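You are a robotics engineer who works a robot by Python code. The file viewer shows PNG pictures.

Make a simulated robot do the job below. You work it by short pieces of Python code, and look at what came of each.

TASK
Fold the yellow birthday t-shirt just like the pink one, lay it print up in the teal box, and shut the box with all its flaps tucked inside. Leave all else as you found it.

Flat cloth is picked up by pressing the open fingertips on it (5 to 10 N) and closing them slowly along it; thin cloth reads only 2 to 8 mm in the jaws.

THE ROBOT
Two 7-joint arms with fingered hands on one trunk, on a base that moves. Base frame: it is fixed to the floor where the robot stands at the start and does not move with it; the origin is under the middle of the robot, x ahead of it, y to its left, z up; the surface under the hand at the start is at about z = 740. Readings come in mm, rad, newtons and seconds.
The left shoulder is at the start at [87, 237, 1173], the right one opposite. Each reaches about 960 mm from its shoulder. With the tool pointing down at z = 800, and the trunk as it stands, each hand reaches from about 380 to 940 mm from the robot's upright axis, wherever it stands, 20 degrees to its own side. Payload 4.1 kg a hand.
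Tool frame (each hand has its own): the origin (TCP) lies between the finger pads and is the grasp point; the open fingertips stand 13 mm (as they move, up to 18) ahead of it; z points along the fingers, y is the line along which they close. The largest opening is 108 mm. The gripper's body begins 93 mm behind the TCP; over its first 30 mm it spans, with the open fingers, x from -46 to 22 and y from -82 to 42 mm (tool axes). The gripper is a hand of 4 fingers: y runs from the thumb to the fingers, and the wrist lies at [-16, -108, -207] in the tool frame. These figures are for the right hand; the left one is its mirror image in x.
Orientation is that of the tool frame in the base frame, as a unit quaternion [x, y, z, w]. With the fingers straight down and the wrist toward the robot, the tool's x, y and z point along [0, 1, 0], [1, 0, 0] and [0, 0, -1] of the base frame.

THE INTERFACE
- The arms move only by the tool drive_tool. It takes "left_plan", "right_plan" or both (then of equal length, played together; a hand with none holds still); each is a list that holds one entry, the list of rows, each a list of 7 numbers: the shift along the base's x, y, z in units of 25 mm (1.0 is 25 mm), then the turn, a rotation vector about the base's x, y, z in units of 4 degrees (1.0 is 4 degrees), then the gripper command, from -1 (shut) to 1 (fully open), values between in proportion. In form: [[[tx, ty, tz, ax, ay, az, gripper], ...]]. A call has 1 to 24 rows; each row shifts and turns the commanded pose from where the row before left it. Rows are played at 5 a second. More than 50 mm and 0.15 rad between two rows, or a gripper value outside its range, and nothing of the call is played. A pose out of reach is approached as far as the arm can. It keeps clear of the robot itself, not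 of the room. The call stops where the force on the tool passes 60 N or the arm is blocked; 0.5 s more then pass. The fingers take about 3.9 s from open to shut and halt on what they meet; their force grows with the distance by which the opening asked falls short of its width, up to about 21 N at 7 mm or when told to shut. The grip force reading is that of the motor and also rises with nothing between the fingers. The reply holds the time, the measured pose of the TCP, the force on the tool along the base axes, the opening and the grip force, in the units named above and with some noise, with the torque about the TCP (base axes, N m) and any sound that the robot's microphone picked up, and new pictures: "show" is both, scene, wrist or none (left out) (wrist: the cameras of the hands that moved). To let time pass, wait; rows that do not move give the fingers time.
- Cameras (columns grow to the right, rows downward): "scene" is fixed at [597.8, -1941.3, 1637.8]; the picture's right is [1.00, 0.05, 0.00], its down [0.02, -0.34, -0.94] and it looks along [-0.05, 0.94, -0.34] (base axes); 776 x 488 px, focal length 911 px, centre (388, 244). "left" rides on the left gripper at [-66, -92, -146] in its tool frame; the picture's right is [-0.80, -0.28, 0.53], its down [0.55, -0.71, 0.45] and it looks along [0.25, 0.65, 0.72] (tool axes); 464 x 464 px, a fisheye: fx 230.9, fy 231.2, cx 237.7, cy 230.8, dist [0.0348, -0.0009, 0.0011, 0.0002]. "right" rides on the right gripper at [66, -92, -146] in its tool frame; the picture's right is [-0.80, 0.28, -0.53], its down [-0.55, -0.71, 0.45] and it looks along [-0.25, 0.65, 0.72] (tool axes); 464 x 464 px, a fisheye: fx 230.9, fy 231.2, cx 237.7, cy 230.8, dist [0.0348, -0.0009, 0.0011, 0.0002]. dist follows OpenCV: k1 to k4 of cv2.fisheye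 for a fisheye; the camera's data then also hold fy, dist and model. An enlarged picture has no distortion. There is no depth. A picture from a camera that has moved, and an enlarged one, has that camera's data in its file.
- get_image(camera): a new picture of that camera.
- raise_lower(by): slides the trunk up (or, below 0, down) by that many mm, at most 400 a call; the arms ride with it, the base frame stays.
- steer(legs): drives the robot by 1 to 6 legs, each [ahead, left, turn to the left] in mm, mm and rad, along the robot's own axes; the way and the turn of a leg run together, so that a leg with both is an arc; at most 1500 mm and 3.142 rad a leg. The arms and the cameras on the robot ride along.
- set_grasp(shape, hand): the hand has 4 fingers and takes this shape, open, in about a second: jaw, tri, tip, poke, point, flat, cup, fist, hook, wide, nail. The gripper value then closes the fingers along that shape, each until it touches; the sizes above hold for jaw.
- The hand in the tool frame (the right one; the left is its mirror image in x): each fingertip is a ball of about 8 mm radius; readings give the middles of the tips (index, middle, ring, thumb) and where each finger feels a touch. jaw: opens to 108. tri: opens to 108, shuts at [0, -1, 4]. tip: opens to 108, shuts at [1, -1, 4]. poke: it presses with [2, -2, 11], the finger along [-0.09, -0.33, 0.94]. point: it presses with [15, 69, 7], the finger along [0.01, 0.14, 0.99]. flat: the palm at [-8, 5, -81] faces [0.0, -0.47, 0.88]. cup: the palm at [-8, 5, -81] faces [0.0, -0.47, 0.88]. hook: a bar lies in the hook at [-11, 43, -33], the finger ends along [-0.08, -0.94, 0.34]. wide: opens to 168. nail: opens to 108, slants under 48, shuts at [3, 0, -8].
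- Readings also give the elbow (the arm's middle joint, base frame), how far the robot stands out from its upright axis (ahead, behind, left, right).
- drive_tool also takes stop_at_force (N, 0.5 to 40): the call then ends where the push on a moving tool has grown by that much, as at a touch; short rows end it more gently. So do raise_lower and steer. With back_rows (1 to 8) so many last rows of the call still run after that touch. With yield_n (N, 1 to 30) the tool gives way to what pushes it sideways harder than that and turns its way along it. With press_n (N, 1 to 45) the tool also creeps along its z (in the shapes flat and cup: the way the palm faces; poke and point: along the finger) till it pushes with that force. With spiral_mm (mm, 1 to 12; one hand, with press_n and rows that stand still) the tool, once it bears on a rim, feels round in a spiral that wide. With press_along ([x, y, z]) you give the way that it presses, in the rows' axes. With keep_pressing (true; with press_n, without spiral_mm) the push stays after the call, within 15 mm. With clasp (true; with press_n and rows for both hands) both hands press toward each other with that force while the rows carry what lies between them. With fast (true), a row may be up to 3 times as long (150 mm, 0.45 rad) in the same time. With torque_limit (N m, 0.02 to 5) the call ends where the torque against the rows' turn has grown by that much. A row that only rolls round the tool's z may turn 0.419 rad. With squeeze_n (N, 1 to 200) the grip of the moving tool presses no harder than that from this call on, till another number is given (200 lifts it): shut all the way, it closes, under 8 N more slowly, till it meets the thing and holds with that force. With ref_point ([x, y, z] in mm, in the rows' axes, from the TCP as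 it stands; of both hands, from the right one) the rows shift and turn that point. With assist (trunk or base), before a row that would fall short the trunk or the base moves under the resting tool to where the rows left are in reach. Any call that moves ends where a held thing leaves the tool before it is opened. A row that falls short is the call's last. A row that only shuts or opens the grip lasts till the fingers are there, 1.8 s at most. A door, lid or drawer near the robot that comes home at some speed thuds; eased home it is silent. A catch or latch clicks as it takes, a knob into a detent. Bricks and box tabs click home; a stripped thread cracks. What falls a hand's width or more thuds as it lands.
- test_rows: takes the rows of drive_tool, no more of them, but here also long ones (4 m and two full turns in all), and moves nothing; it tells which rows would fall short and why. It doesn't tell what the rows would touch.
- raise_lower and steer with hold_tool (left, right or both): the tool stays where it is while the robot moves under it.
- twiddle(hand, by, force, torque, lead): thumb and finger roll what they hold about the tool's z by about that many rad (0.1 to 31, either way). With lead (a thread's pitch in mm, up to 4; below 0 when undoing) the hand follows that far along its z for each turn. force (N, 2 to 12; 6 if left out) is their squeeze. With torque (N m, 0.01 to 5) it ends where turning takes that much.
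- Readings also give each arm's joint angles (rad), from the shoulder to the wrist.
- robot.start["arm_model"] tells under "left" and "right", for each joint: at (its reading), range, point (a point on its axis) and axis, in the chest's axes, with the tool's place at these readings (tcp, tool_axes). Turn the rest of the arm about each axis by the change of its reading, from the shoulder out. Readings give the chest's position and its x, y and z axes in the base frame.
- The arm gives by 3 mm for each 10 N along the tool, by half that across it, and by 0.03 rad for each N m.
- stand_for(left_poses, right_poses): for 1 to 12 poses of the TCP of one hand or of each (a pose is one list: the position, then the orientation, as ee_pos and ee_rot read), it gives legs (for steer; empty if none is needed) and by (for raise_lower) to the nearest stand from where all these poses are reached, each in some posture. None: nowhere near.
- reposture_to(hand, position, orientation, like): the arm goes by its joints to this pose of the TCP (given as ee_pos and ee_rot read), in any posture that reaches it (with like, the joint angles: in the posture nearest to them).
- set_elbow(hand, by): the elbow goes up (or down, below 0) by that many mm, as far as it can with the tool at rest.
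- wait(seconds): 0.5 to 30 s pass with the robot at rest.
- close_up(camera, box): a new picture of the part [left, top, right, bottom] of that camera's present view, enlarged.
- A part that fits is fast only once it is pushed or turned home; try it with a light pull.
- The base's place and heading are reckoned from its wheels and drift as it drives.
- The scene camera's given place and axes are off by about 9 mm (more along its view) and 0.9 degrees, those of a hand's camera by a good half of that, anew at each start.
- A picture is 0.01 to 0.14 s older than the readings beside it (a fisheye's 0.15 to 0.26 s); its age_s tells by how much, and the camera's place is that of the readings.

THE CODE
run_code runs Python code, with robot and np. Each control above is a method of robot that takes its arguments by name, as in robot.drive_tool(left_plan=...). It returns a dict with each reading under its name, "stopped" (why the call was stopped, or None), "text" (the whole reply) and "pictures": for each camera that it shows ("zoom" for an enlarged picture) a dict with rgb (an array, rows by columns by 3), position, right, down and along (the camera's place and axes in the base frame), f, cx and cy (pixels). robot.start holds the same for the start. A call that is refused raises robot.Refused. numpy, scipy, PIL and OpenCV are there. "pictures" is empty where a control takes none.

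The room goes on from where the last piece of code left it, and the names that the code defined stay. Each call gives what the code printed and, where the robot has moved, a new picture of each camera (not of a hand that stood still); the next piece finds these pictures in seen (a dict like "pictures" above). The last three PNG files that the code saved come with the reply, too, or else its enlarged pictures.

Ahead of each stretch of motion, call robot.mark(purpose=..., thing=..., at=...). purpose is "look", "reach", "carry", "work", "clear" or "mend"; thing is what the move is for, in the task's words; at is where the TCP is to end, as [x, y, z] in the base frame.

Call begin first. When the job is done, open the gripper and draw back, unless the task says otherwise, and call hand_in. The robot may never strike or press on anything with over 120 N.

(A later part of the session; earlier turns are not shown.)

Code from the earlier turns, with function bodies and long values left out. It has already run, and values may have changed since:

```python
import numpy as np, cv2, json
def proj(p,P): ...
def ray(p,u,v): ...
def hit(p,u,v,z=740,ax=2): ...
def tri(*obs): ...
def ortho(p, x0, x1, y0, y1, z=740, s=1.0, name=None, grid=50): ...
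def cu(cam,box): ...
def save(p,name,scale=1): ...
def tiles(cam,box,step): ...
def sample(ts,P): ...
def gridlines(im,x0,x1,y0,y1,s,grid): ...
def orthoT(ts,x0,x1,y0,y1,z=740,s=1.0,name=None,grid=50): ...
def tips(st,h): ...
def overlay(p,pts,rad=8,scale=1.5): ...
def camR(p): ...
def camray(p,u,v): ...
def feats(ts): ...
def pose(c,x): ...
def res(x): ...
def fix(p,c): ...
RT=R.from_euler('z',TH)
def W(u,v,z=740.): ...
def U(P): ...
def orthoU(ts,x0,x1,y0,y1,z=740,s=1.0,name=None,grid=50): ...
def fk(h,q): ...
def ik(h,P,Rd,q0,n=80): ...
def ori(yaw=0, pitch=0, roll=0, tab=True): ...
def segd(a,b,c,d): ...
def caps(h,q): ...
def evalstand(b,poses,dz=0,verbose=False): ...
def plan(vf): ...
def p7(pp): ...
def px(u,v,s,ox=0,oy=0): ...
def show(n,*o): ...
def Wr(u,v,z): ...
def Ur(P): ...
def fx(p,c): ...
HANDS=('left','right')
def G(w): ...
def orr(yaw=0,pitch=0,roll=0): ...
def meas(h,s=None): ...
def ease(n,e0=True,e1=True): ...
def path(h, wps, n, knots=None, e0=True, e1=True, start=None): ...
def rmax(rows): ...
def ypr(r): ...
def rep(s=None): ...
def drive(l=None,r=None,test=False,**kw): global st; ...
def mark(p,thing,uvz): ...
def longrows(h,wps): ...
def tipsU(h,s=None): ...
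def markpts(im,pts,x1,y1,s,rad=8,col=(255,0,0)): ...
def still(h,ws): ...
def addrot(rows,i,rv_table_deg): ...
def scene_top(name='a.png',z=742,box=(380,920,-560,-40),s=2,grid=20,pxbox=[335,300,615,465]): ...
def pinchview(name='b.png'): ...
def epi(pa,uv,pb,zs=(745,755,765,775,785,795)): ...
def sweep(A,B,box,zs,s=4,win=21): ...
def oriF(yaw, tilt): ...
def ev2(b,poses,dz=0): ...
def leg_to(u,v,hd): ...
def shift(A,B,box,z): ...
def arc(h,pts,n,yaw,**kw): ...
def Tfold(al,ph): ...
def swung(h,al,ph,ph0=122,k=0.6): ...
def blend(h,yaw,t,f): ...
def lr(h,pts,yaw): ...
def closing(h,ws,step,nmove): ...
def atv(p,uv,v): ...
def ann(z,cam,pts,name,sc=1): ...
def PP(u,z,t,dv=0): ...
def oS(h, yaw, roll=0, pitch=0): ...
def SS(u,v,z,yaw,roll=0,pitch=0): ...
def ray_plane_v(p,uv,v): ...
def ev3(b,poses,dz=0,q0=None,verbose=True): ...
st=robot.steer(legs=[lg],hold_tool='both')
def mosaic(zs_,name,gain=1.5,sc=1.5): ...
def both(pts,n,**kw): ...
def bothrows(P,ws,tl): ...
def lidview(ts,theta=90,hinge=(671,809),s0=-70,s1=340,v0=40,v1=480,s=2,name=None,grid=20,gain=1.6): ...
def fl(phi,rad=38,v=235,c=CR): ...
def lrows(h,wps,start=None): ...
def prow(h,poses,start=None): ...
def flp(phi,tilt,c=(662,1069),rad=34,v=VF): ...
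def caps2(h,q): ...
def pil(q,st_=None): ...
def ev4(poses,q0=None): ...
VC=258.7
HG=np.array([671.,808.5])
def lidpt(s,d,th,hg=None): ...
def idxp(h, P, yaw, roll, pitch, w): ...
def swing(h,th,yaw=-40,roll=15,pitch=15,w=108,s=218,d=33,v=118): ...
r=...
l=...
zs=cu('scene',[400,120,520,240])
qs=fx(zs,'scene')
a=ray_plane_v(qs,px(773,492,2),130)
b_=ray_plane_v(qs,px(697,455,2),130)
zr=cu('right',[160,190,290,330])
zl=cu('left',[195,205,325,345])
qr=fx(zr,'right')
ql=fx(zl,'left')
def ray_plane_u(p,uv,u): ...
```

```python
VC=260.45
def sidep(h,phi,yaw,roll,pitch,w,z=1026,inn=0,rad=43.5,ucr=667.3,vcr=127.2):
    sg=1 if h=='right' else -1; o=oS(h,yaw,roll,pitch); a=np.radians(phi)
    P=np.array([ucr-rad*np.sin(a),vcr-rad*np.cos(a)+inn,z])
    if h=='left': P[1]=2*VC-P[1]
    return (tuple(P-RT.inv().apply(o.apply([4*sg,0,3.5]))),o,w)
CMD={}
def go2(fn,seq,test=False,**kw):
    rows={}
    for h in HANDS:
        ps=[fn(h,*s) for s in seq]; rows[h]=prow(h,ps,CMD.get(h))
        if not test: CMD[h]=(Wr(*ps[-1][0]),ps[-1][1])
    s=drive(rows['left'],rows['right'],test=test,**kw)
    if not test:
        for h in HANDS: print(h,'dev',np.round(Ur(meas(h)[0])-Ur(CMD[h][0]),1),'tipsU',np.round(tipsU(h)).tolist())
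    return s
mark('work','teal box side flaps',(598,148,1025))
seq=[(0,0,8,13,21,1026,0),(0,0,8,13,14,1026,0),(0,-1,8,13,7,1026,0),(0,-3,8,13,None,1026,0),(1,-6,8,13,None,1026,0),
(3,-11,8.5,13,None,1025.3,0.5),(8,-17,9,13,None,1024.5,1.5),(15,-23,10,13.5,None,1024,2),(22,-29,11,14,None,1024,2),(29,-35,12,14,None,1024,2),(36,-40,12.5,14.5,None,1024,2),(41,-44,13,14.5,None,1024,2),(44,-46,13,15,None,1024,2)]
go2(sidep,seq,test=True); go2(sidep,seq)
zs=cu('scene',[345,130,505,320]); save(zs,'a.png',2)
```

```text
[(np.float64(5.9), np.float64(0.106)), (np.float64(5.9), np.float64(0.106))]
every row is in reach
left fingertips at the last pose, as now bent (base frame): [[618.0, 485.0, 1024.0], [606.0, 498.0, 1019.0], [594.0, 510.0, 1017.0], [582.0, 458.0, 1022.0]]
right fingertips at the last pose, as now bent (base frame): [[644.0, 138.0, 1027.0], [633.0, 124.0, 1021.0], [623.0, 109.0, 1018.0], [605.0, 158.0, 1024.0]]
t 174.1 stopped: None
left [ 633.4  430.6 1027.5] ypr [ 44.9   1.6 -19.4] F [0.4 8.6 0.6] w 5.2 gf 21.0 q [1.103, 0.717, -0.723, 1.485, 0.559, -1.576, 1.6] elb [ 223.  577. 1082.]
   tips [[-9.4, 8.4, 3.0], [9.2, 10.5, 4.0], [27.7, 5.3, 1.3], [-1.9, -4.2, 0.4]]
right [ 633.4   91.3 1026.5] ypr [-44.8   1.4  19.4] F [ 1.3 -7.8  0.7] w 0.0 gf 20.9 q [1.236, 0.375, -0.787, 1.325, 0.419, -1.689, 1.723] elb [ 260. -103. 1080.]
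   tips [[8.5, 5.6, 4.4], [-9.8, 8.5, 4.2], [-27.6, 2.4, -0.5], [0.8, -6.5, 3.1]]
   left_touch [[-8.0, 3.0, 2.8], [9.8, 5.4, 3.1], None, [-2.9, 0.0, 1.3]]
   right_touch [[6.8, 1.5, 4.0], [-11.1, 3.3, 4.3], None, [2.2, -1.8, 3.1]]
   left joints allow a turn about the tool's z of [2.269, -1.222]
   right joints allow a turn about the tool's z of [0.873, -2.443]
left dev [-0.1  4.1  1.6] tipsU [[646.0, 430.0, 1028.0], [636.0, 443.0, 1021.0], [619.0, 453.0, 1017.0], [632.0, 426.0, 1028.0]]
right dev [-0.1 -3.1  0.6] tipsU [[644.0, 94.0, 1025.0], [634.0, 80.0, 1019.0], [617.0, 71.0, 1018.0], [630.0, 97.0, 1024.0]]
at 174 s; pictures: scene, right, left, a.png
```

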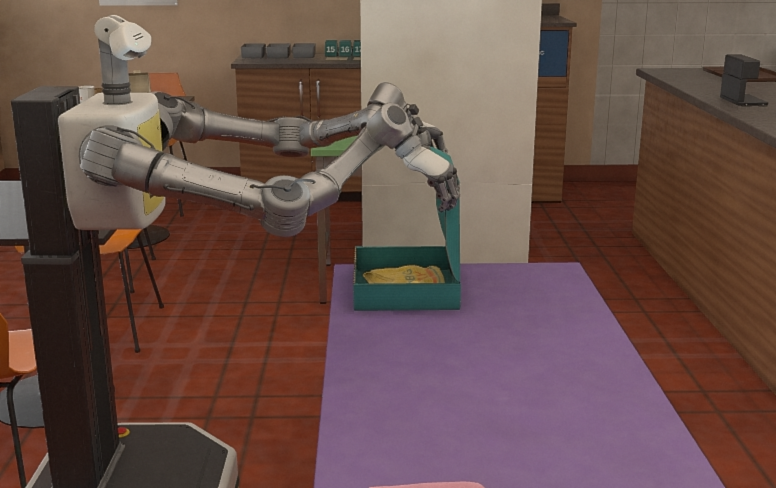

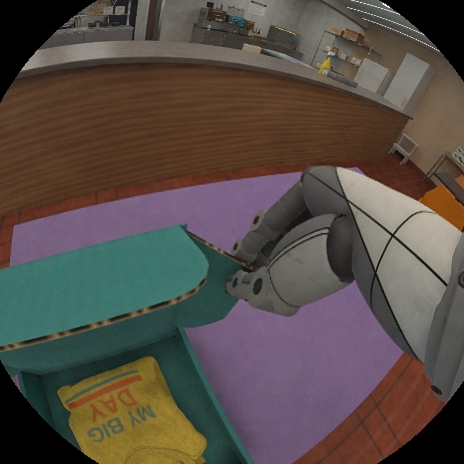

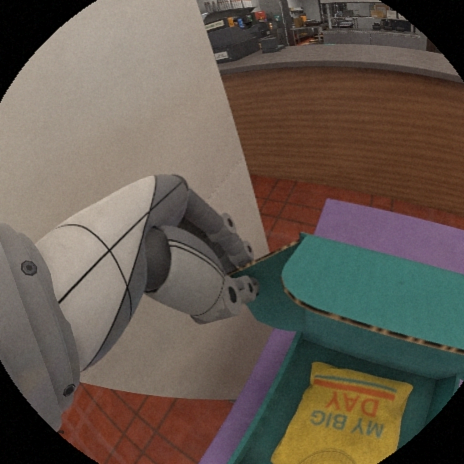

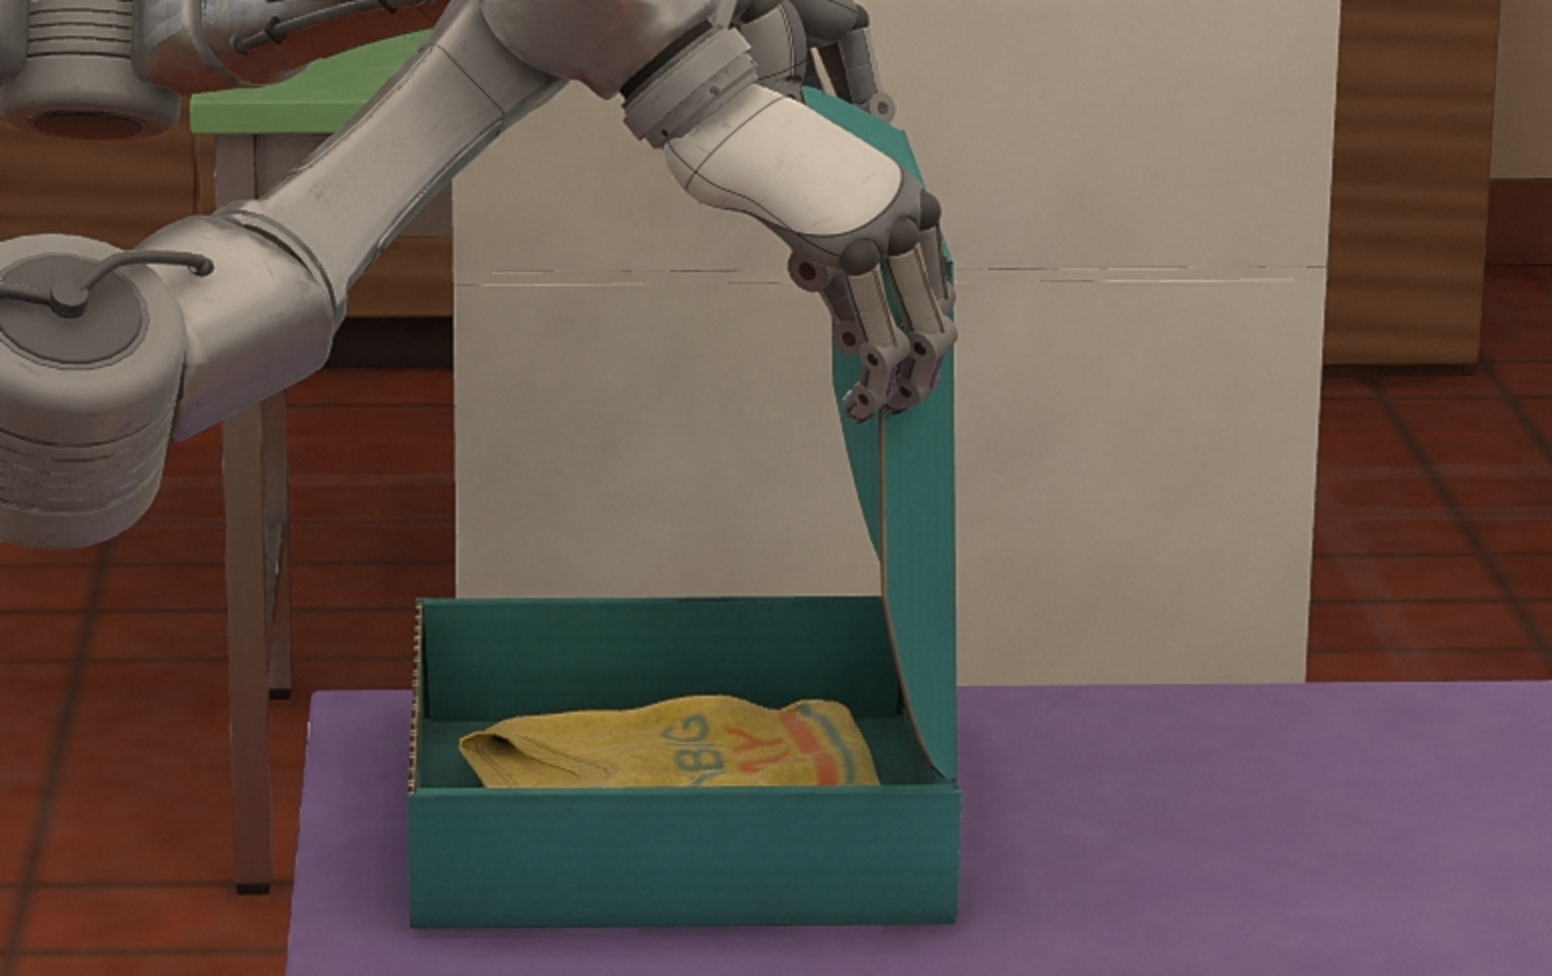

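```python
seq=[(48,-49,13.5,15,None,1023.6,2),(54,-53,14,15,None,1023.4,2),(61,-56,14.5,15,None,1023.4,2),(68,-59,15,15,None,1023.4,2),(74,-61,15,15,None,1023.4,2),(78,-62,15,15,None,1023.4,2),(80,-62,15,15,None,1023.4,2)]
go2(sidep,seq,test=True); go2(sidep,seq)
zs=cu('scene',[345,130,505,320]); save(zs,'a.png',2)
zr=cu('right',[130,190,290,350]); zl=cu('left',[195,200,355,360]); qr=fx(zr,'right'); ql=fx(zl,'left'); mosaic([ql,qr],'b.png',1.5,2)
```

```text
[(np.float64(5.5), np.float64(0.07)), (np.float64(5.5), np.float64(0.07))]
every row is in reach
left fingertips at the last pose, as now bent (base frame): [[598.0, 453.0, 1025.0], [585.0, 463.0, 1017.0], [566.0, 466.0, 1014.0], [586.0, 446.0, 1025.0]]
right fingertips at the last pose, as now bent (base frame): [[618.0, 168.0, 1025.0], [605.0, 157.0, 1019.0], [586.0, 152.0, 1017.0], [604.0, 175.0, 1025.0]]
t 176.0 stopped: None
left [ 620.   406.  1027.2] ypr [ 59.3  -5.6 -20. ] F [1.6 8.  1.2] w 5.8 gf 20.4 q [1.138, 0.62, -0.684, 1.442, 0.552, -1.784, 1.824] elb [ 239.  541. 1080.]
   tips [[-8.2, 9.5, 2.6], [9.9, 7.9, 1.6], [27.7, 5.3, 1.3], [-2.0, -5.4, 0.7]]
right [ 619.4  117.1 1026. ] ypr [-59.4  -5.2  20.4] F [-1.9 -5.3  0.1] w 0.0 gf 21.3 q [1.279, 0.272, -0.749, 1.23, 0.424, -1.845, 1.957] elb [ 265.  -61. 1086.]
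   tips [[2.1, 7.3, 3.4], [-10.5, 4.9, 2.4], [-27.6, 2.4, -0.5], [0.8, -6.5, 3.1]]
   left_touch [[-9.7, 6.5, 4.0], [9.5, 2.7, 2.6], None, [-1.5, 1.4, 0.5]]
   right_touch [[2.3, 4.0, 4.5], [-6.8, 2.1, 4.4], None, [0.2, -2.1, 1.2]]
   left joints allow a turn about the tool's z of [2.793, -1.047]
   right joints allow a turn about the tool's z of [0.698, -2.967]
left dev [-0.3  4.   1.9] tipsU [[632.0, 410.0, 1027.0], [616.0, 417.0, 1022.0], [600.0, 423.0, 1016.0], [619.0, 400.0, 1028.0]]
right dev [-0.9 -1.9  0.7] tipsU [[626.0, 113.0, 1023.0], [614.0, 109.0, 1020.0], [598.0, 102.0, 1017.0], [618.0, 124.0, 1024.0]]
at 176 s; pictures: scene, right, left, a.png, b.png
```

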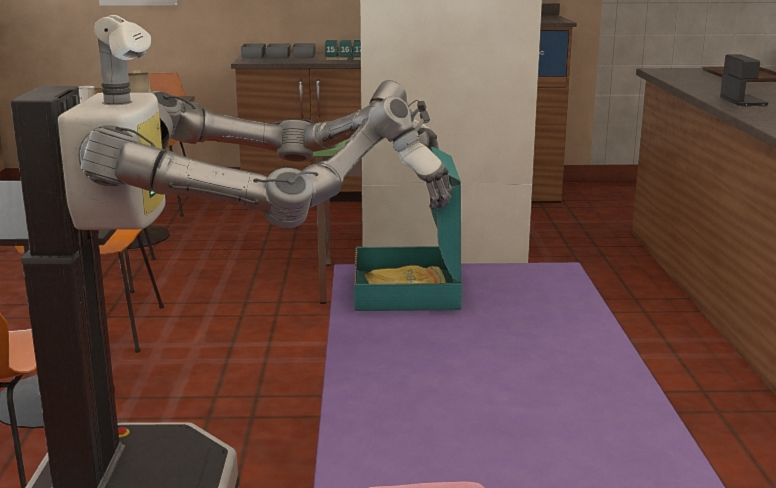

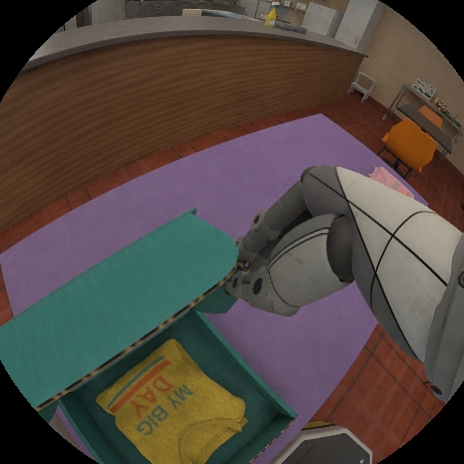

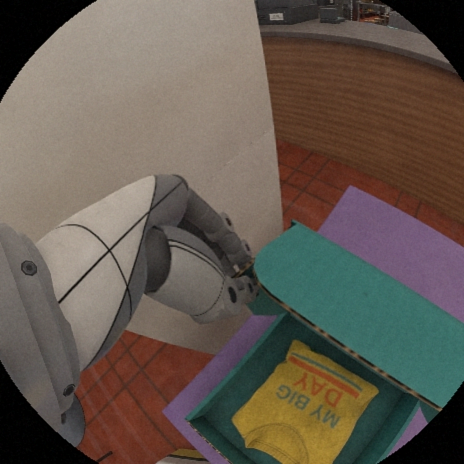

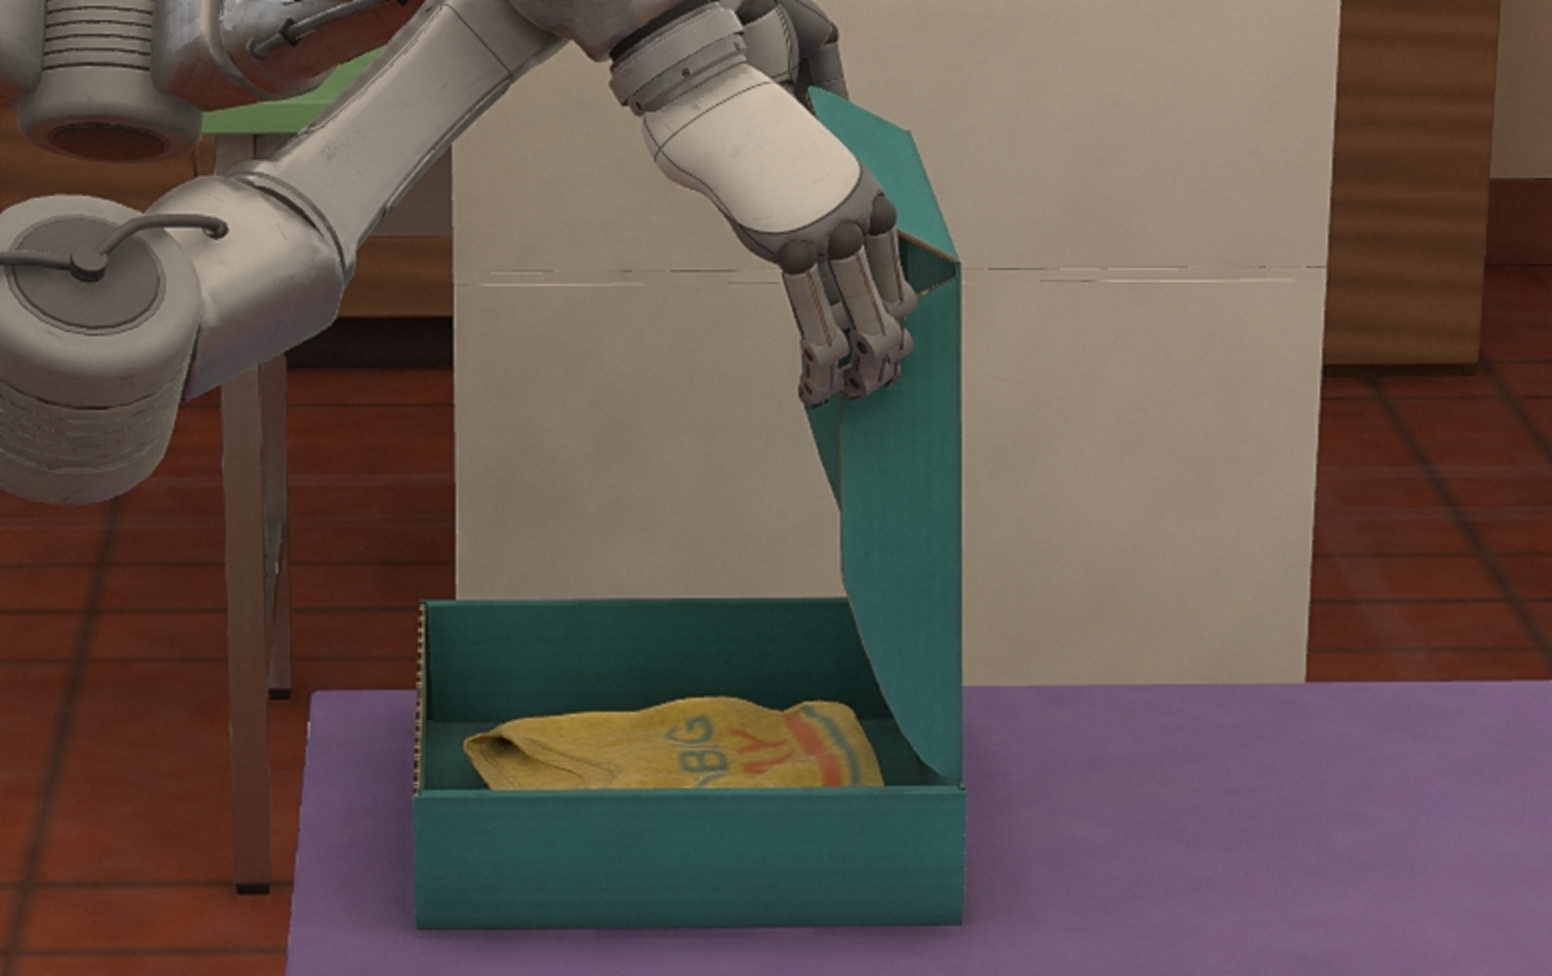

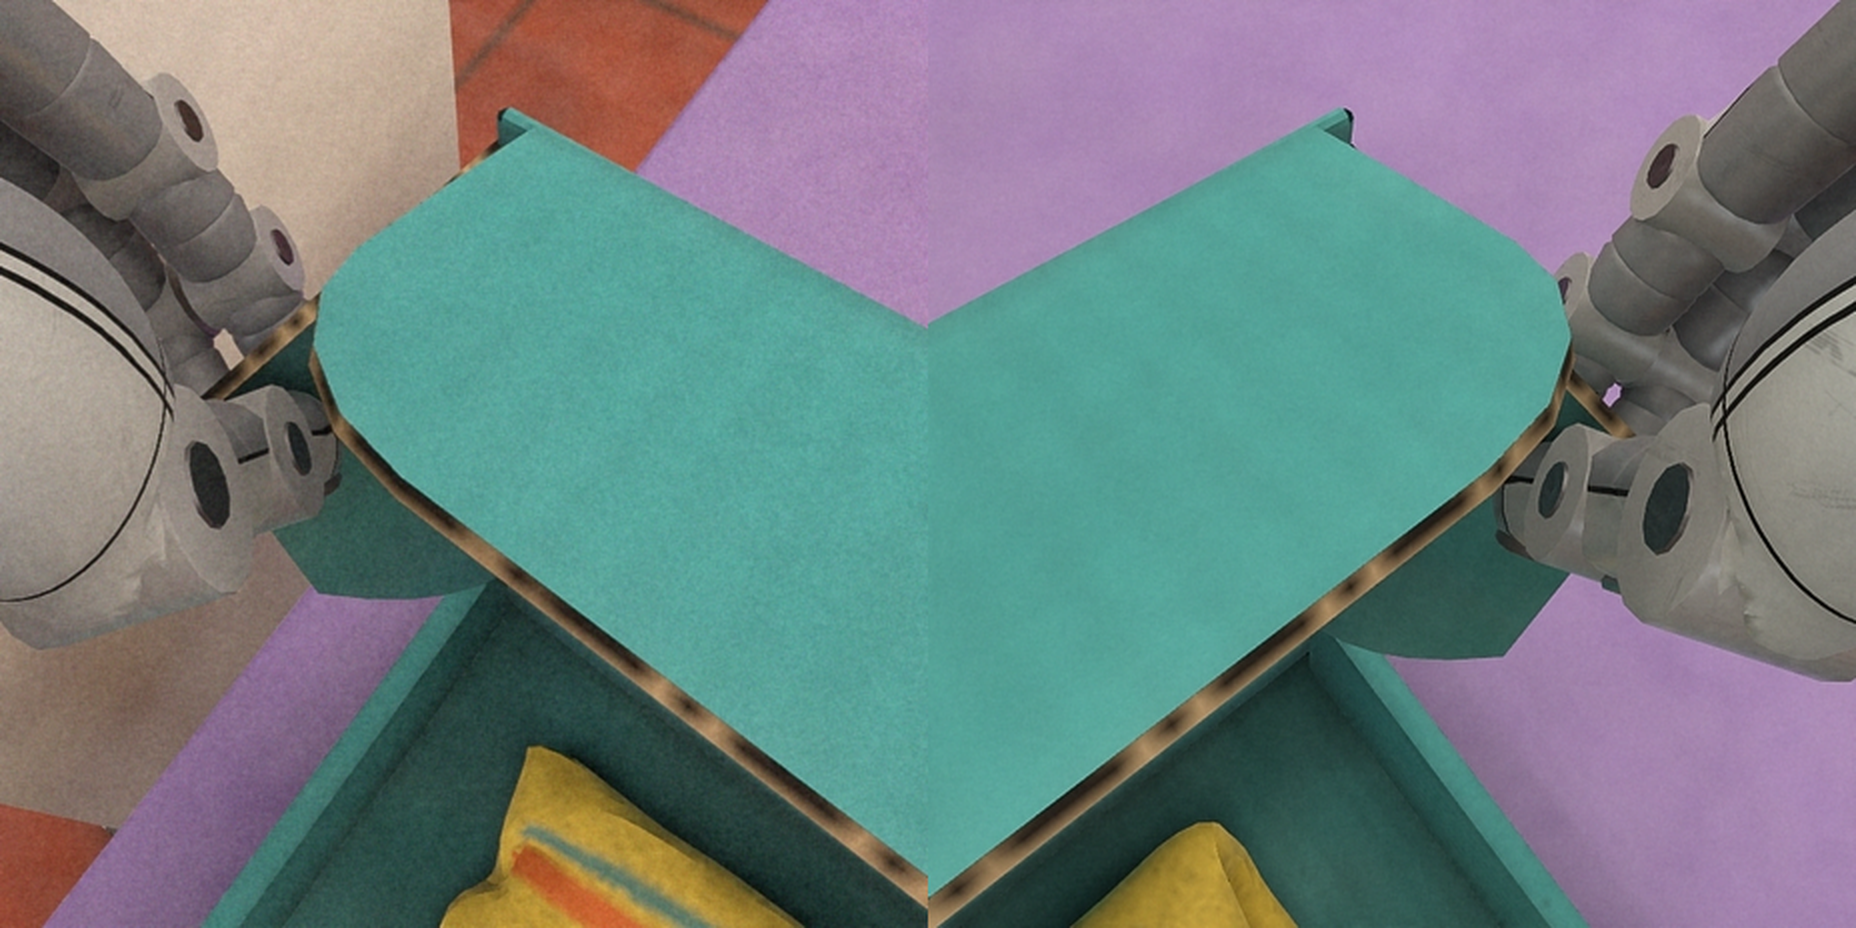

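```python
cR=U(hit(qr,*px(1349,117,2,928),1069)); cL=U(hit(ql,*px(503,117,2),1069)); eR=U(hit(qr,*px(1505,656,2,928),925)); eL=U(hit(ql,*px(318,592,2),925))
print(cR,cL,eR,eL)
qs=fx(zs,'scene')
print('scene: front bot',ray_plane_v(qs,px(417,929,2),112),'back bot',ray_plane_v(qs,px(962,923,2),112),'crease R',ray_plane_v(qs,px(958,263,2),125),'crease L',ray_plane_v(qs,px(910,131,2),392),'flap low',ray_plane_v(qs,px(843,580,2),110))
print('walls R',U(hit(qr,*px(1590,926,2,928),809)),U(hit(qr,*px(1552,926,2,928),809)),'L',U(hit(ql,*px(203,926,2),809)),U(hit(ql,*px(238,926,2),809)))
```

```text
[ 665.102  124.923 1069.   ] [ 664.82   393.203 1069.   ] [611.569 114.626 925.   ] [613.116 409.095 925.   ]
scene: front bot [411.702 112.    740.948] back bot [676.585 112.    741.069] crease R [ 667.829  125.    1069.125] crease L [ 669.393  392.    1068.516] flap low [615.516 110.    918.599]
walls R [547.404 113.27  809.   ] [554.757 121.596 809.   ] L [528.757 404.507 809.   ] [535.725 396.728 809.   ]
at 176 s; pictures: none, as the robot has not moved
```

```python
VC=259.1; HG[:]=[675,808.5]
def ip(h,u,v,z,yaw,roll,pitch,w): return idxp(h,(u,v,z),yaw,roll,pitch,w)
for h in HANDS:
    sg=1 if h=='right' else -1
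    p=Ur(CMD[h][0]+CMD[h][1].apply([9*sg,8.4,4])); print(h,p if h=='right' else [p[0],2*VC-p[1],p[2]])
seq=[(632.5,117,1024,-62,15,15,5),(632,118,1024,-61,15,15,10),(631.7,119,1024,-59,15,15,15),(631.5,120,1024,-57,15,15,20),(631.5,120.7,1024,-55,15,15,25),(631.5,121,1024,-52.5,15,15,30),(631.5,121,1024,-50,15,15,35),(631.5,121,1024,-48,15,15,40),(631.5,121,1024,-46,15,15,45),(631.5,121,1024,-45,15,15,50)]
go2(ip,seq,test=True); go2(ip,seq)
zr=cu('right',[110,190,290,370]); zl=cu('left',[195,200,375,380]); qr=fx(zr,'right'); ql=fx(zl,'left'); mosaic([ql,qr],'b.png',1.5,2)
```

```text
left [np.float64(632.998945241217), np.float64(114.1790475111572), np.float64(1023.8294301471267)]
right [ 632.999  116.879 1023.829]
[(np.float64(5.2), np.float64(0.044)), (np.float64(3.4), np.float64(0.044))]
every row is in reach
left fingertips at the last pose, as now bent (base frame): [[581.0, 431.0, 1024.0], [567.0, 440.0, 1019.0], [554.0, 450.0, 1014.0], [567.0, 423.0, 1024.0]]
right fingertips at the last pose, as now bent (base frame): [[597.0, 184.0, 1024.0], [586.0, 174.0, 1019.0], [571.0, 162.0, 1016.0], [582.0, 189.0, 1023.0]]
t 178.8 stopped: None
left [ 600.6  384.2 1025.4] ypr [ 43.6   0.7 -21.1] F [0.6 3.3 0.3] w 52.5 gf 0.0 q [1.066, 0.695, -0.716, 1.639, 0.543, -1.66, 1.686] elb [ 221.  573. 1066.]
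   tips [[-8.6, 39.3, 4.0], [10.0, 33.0, 4.1], [27.2, 32.6, 0.7], [3.0, -32.7, 3.0]]
right [ 600.2  134.9 1024.3] ypr [-43.3   0.2  21. ] F [-0.7 -2.3  1.1] w 47.8 gf 0.0 q [1.208, 0.333, -0.787, 1.436, 0.403, -1.761, 1.791] elb [ 257.  -91. 1065.]
   tips [[8.7, 35.2, 3.8], [-9.1, 31.7, 3.8], [-27.8, 32.9, 1.0], [-3.2, -31.7, 3.1]]
   left_touch [[-12.5, 34.9, 4.8], None, None, None]
   right_touch [[13.6, 31.3, 6.5], None, None, None]
   left joints allow a turn about the tool's z of [2.793, -1.571]
   right joints allow a turn about the tool's z of [1.222, -2.793]
left dev [-0.1  2.3  1.1] tipsU [[636.0, 404.0, 1025.0], [619.0, 413.0, 1018.0], [607.0, 425.0, 1015.0], [576.0, 363.0, 1021.0]]
right dev [-0.6 -1.4  0. ] tipsU [[632.0, 118.0, 1024.0], [618.0, 108.0, 1018.0], [607.0, 94.0, 1014.0], [576.0, 155.0, 1020.0]]
at 180 s; pictures: scene, right, left, b.png
```

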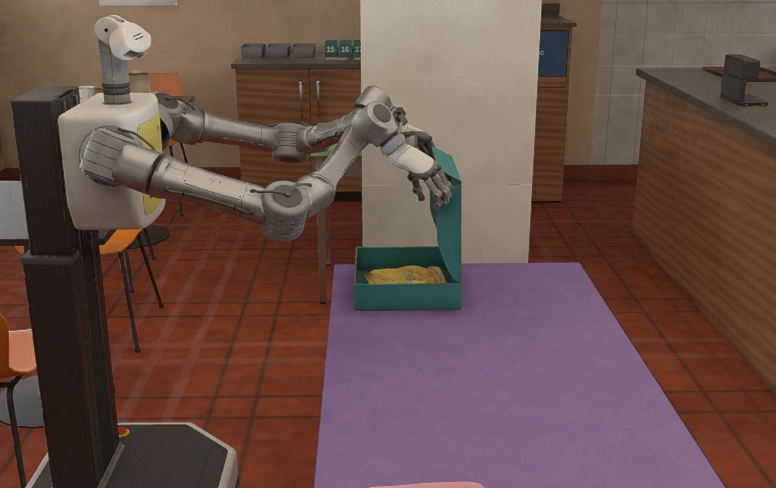

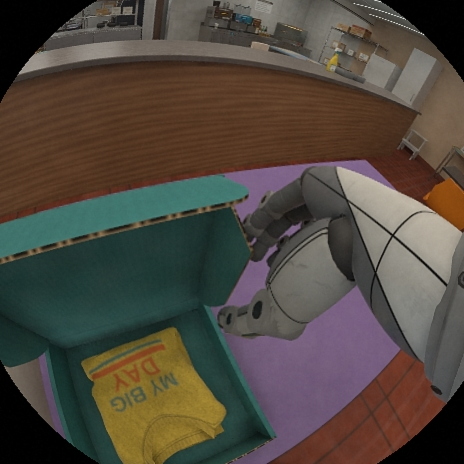

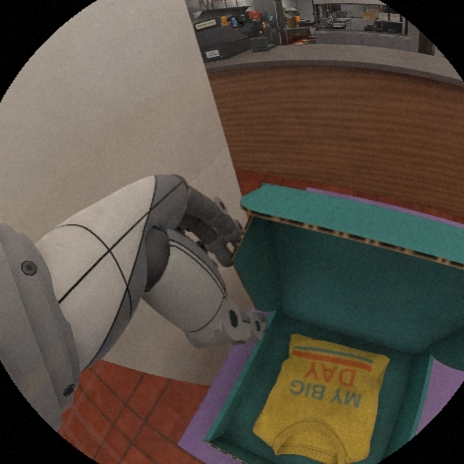

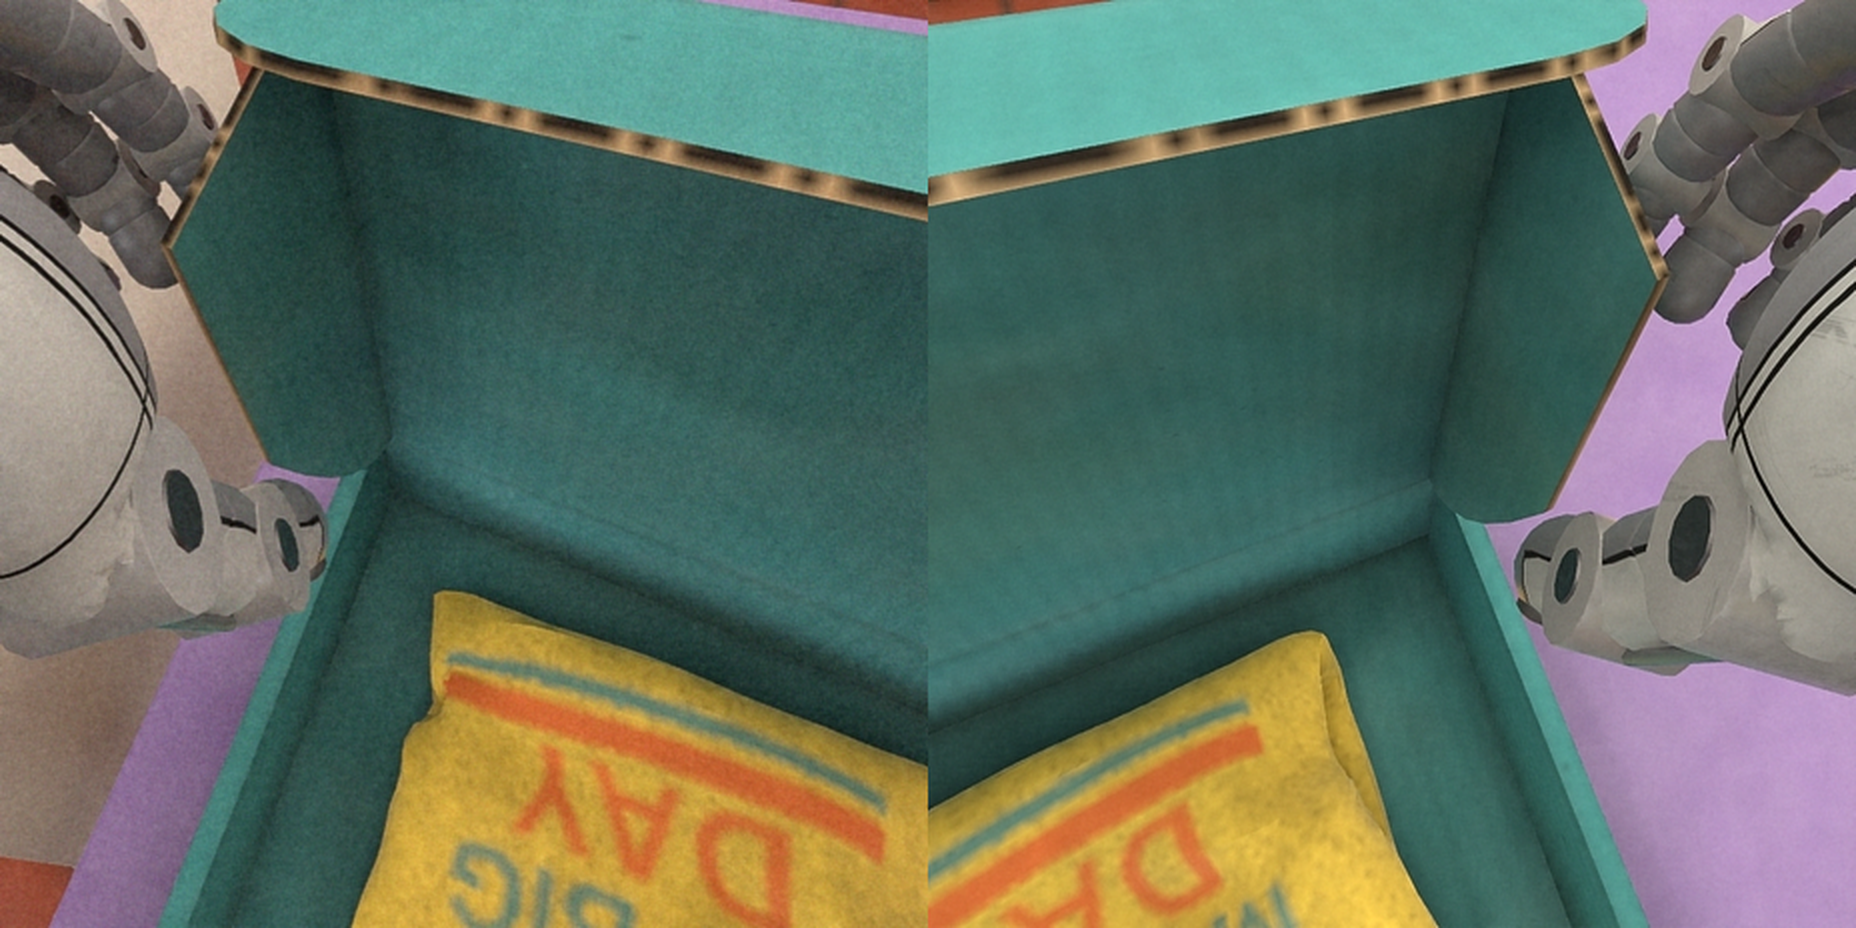

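```python
print('R top',U(hit(qr,*px(1664,276,2,928),1039.5)),'low',U(hit(qr,*px(1551,508,2,928),921)))
print('L top',U(hit(ql,*px(168,247,2),1039.5)),'low',U(hit(ql,*px(268,461,2),921)))
print('walls R',U(hit(qr,*px(1648,926,2,928),809)),U(hit(qr,*px(1613,926,2,928),809)),U(hit(qr,*px(1455,520,2,928),809)),'L',U(hit(ql,*px(159,926,2),809)),U(hit(ql,*px(190,926,2),809)),U(hit(ql,*px(366,474,2),809)))
zr2=cu('right',[0,290,90,390]); zl2=cu('left',[390,300,464,390]); qr2=fx(zr2,'right'); ql2=fx(zl2,'left')
zs=cu('scene',[405,150,485,310]); qs=fx(zs,'scene'); save(qs,'a.png',2); mosaic([ql2,qr2],'b.png',1.5,1.5)
```

```text
R top [ 611.332  121.261 1039.5  ] low [612.597 121.376 921.   ]
L top [ 611.691  401.495 1039.5  ] low [613.47  401.385 921.   ]
walls R [509.962 113.38  809.   ] [514.969 123.518 809.   ] [653.001 122.786 809.   ] L [494.044 404.833 809.   ] [498.736 395.807 809.   ] [654.595 396.179 809.   ]
at 180 s; pictures: a.png, b.png
```

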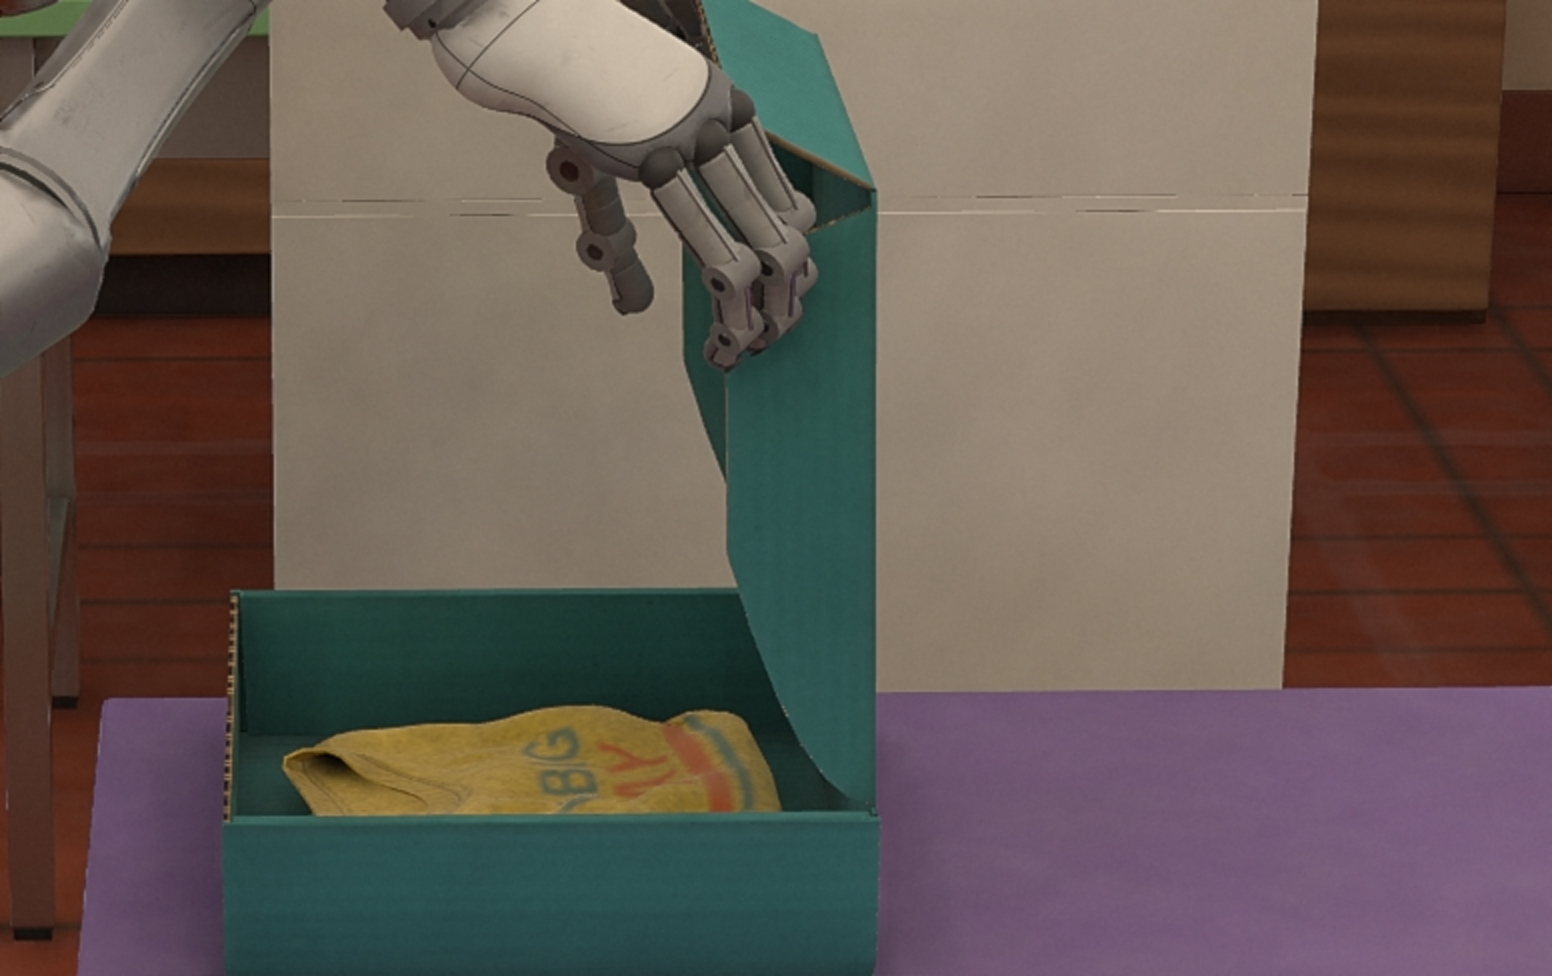

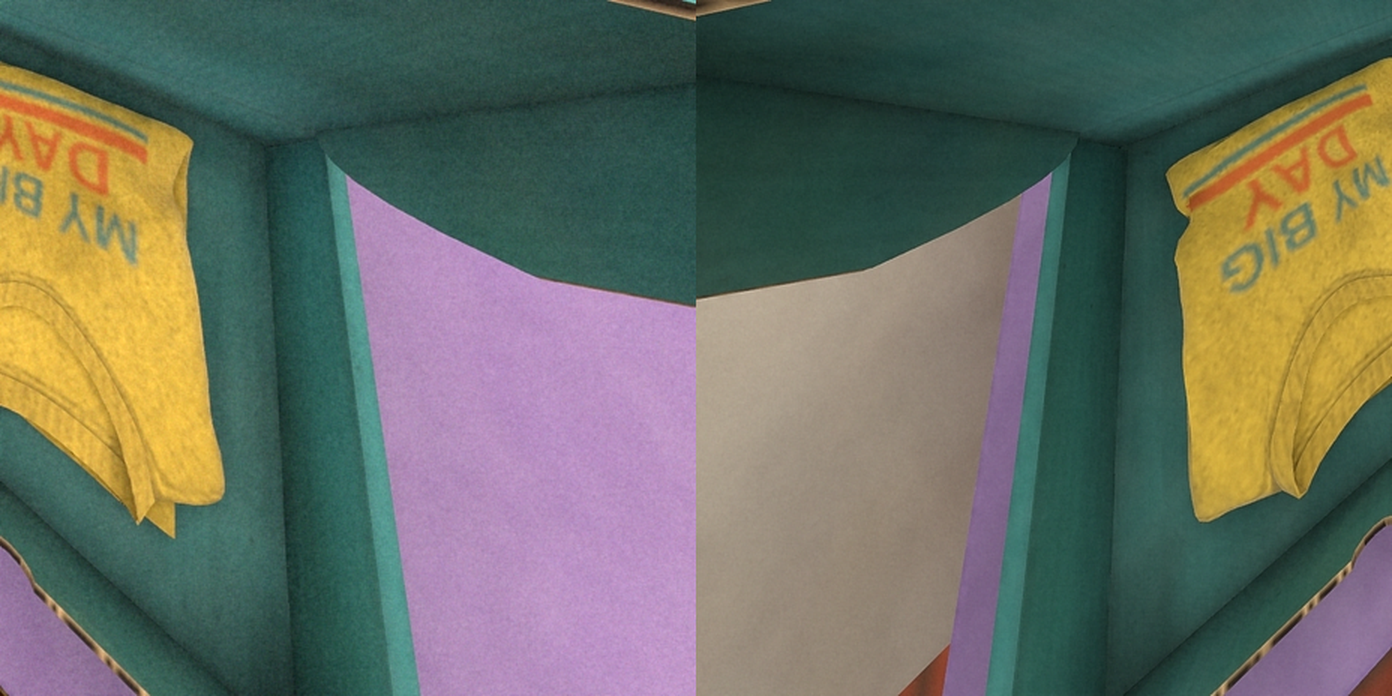

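```python
def sw(h,th,vR,vL,yaw,roll,pitch,w,s=216.3,d=35.4):
    u,z=lidpt(s,d,th); return idxp(h,(u,vR if h=='right' else vL,z),yaw,roll,pitch,w)
mark('work','teal box lid',(410,148,850))
ths=[87.7,87,85.5,83.2,80.2,76.8,73.2,69.5,65.8,62.5,59.8,58,57]
seq=[]
for i,th in enumerate(ths):
    f=min(1,(i+1)/5); seq.append((th,121+5.5*f,121+8*f,-45+5*min(1,(i+1)/8),15,15,min(105,55+5*i)))
go2(sw,seq,test=True); go2(sw,seq)
zr=cu('right',[90,190,290,390]); zl=cu('left',[195,200,395,400]); qr=fx(zr,'right'); ql=fx(zl,'left'); mosaic([ql,qr],'b.png',1.5,2)
zs=cu('scene',[345,150,485,315]); qs=fx(zs,'scene'); save(qs,'a.png',2)
```

```text
[(np.float64(16.2), np.float64(0.011)), (np.float64(16.2), np.float64(0.011))]
every row is in reach
left fingertips at the last pose, as now bent (base frame): [[476.0, 414.0, 970.0], [463.0, 425.0, 963.0], [451.0, 439.0, 959.0], [419.0, 376.0, 964.0]]
right fingertips at the last pose, as now bent (base frame): [[492.0, 182.0, 971.0], [482.0, 170.0, 964.0], [472.0, 153.0, 961.0], [431.0, 210.0, 965.0]]
t 182.9 stopped: None
left [475.  362.  970.2] ypr [ 39.2   2.4 -21. ] F [ 2.7  4.8 -0.5] w 102.1 gf 0.1 q [0.822, 0.754, -0.731, 2.11, 0.431, -1.806, 1.817] elb [ 164.  616. 1002.]
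   tips [[-9.1, 61.5, 3.4], [9.7, 60.1, 4.1], [28.1, 60.8, -0.3], [7.1, -59.8, 1.5]]
right [474.1 154.6 969.8] ypr [-38.8   2.2  21.2] F [ 0.7 -3.1  2.7] w 103.2 gf 0.0 q [0.99, 0.354, -0.878, 1.901, 0.281, -1.965, 1.908] elb [ 221. -121.  987.]
   tips [[8.2, 62.5, 3.5], [-10.2, 60.0, 3.8], [-28.2, 60.9, 1.2], [-7.4, -60.2, 2.1]]
   left_touch [[-13.2, 59.5, 3.8], None, None, None]
   right_touch [[13.5, 58.0, 4.2], None, None, None]
   left joints allow a turn about the tool's z of [1.571, -1.047]
   right joints allow a turn about the tool's z of [0.873, -1.92]
left dev [0.4 2.2 1.3] tipsU [[529.0, 393.0, 973.0], [517.0, 406.0, 965.0], [506.0, 421.0, 963.0], [425.0, 329.0, 964.0]]
right dev [-0.4 -1.3  0.9] tipsU [[528.0, 122.0, 972.0], [516.0, 111.0, 965.0], [506.0, 96.0, 961.0], [424.0, 187.0, 963.0]]
at 184 s; pictures: scene, right, left, b.png, a.png
```

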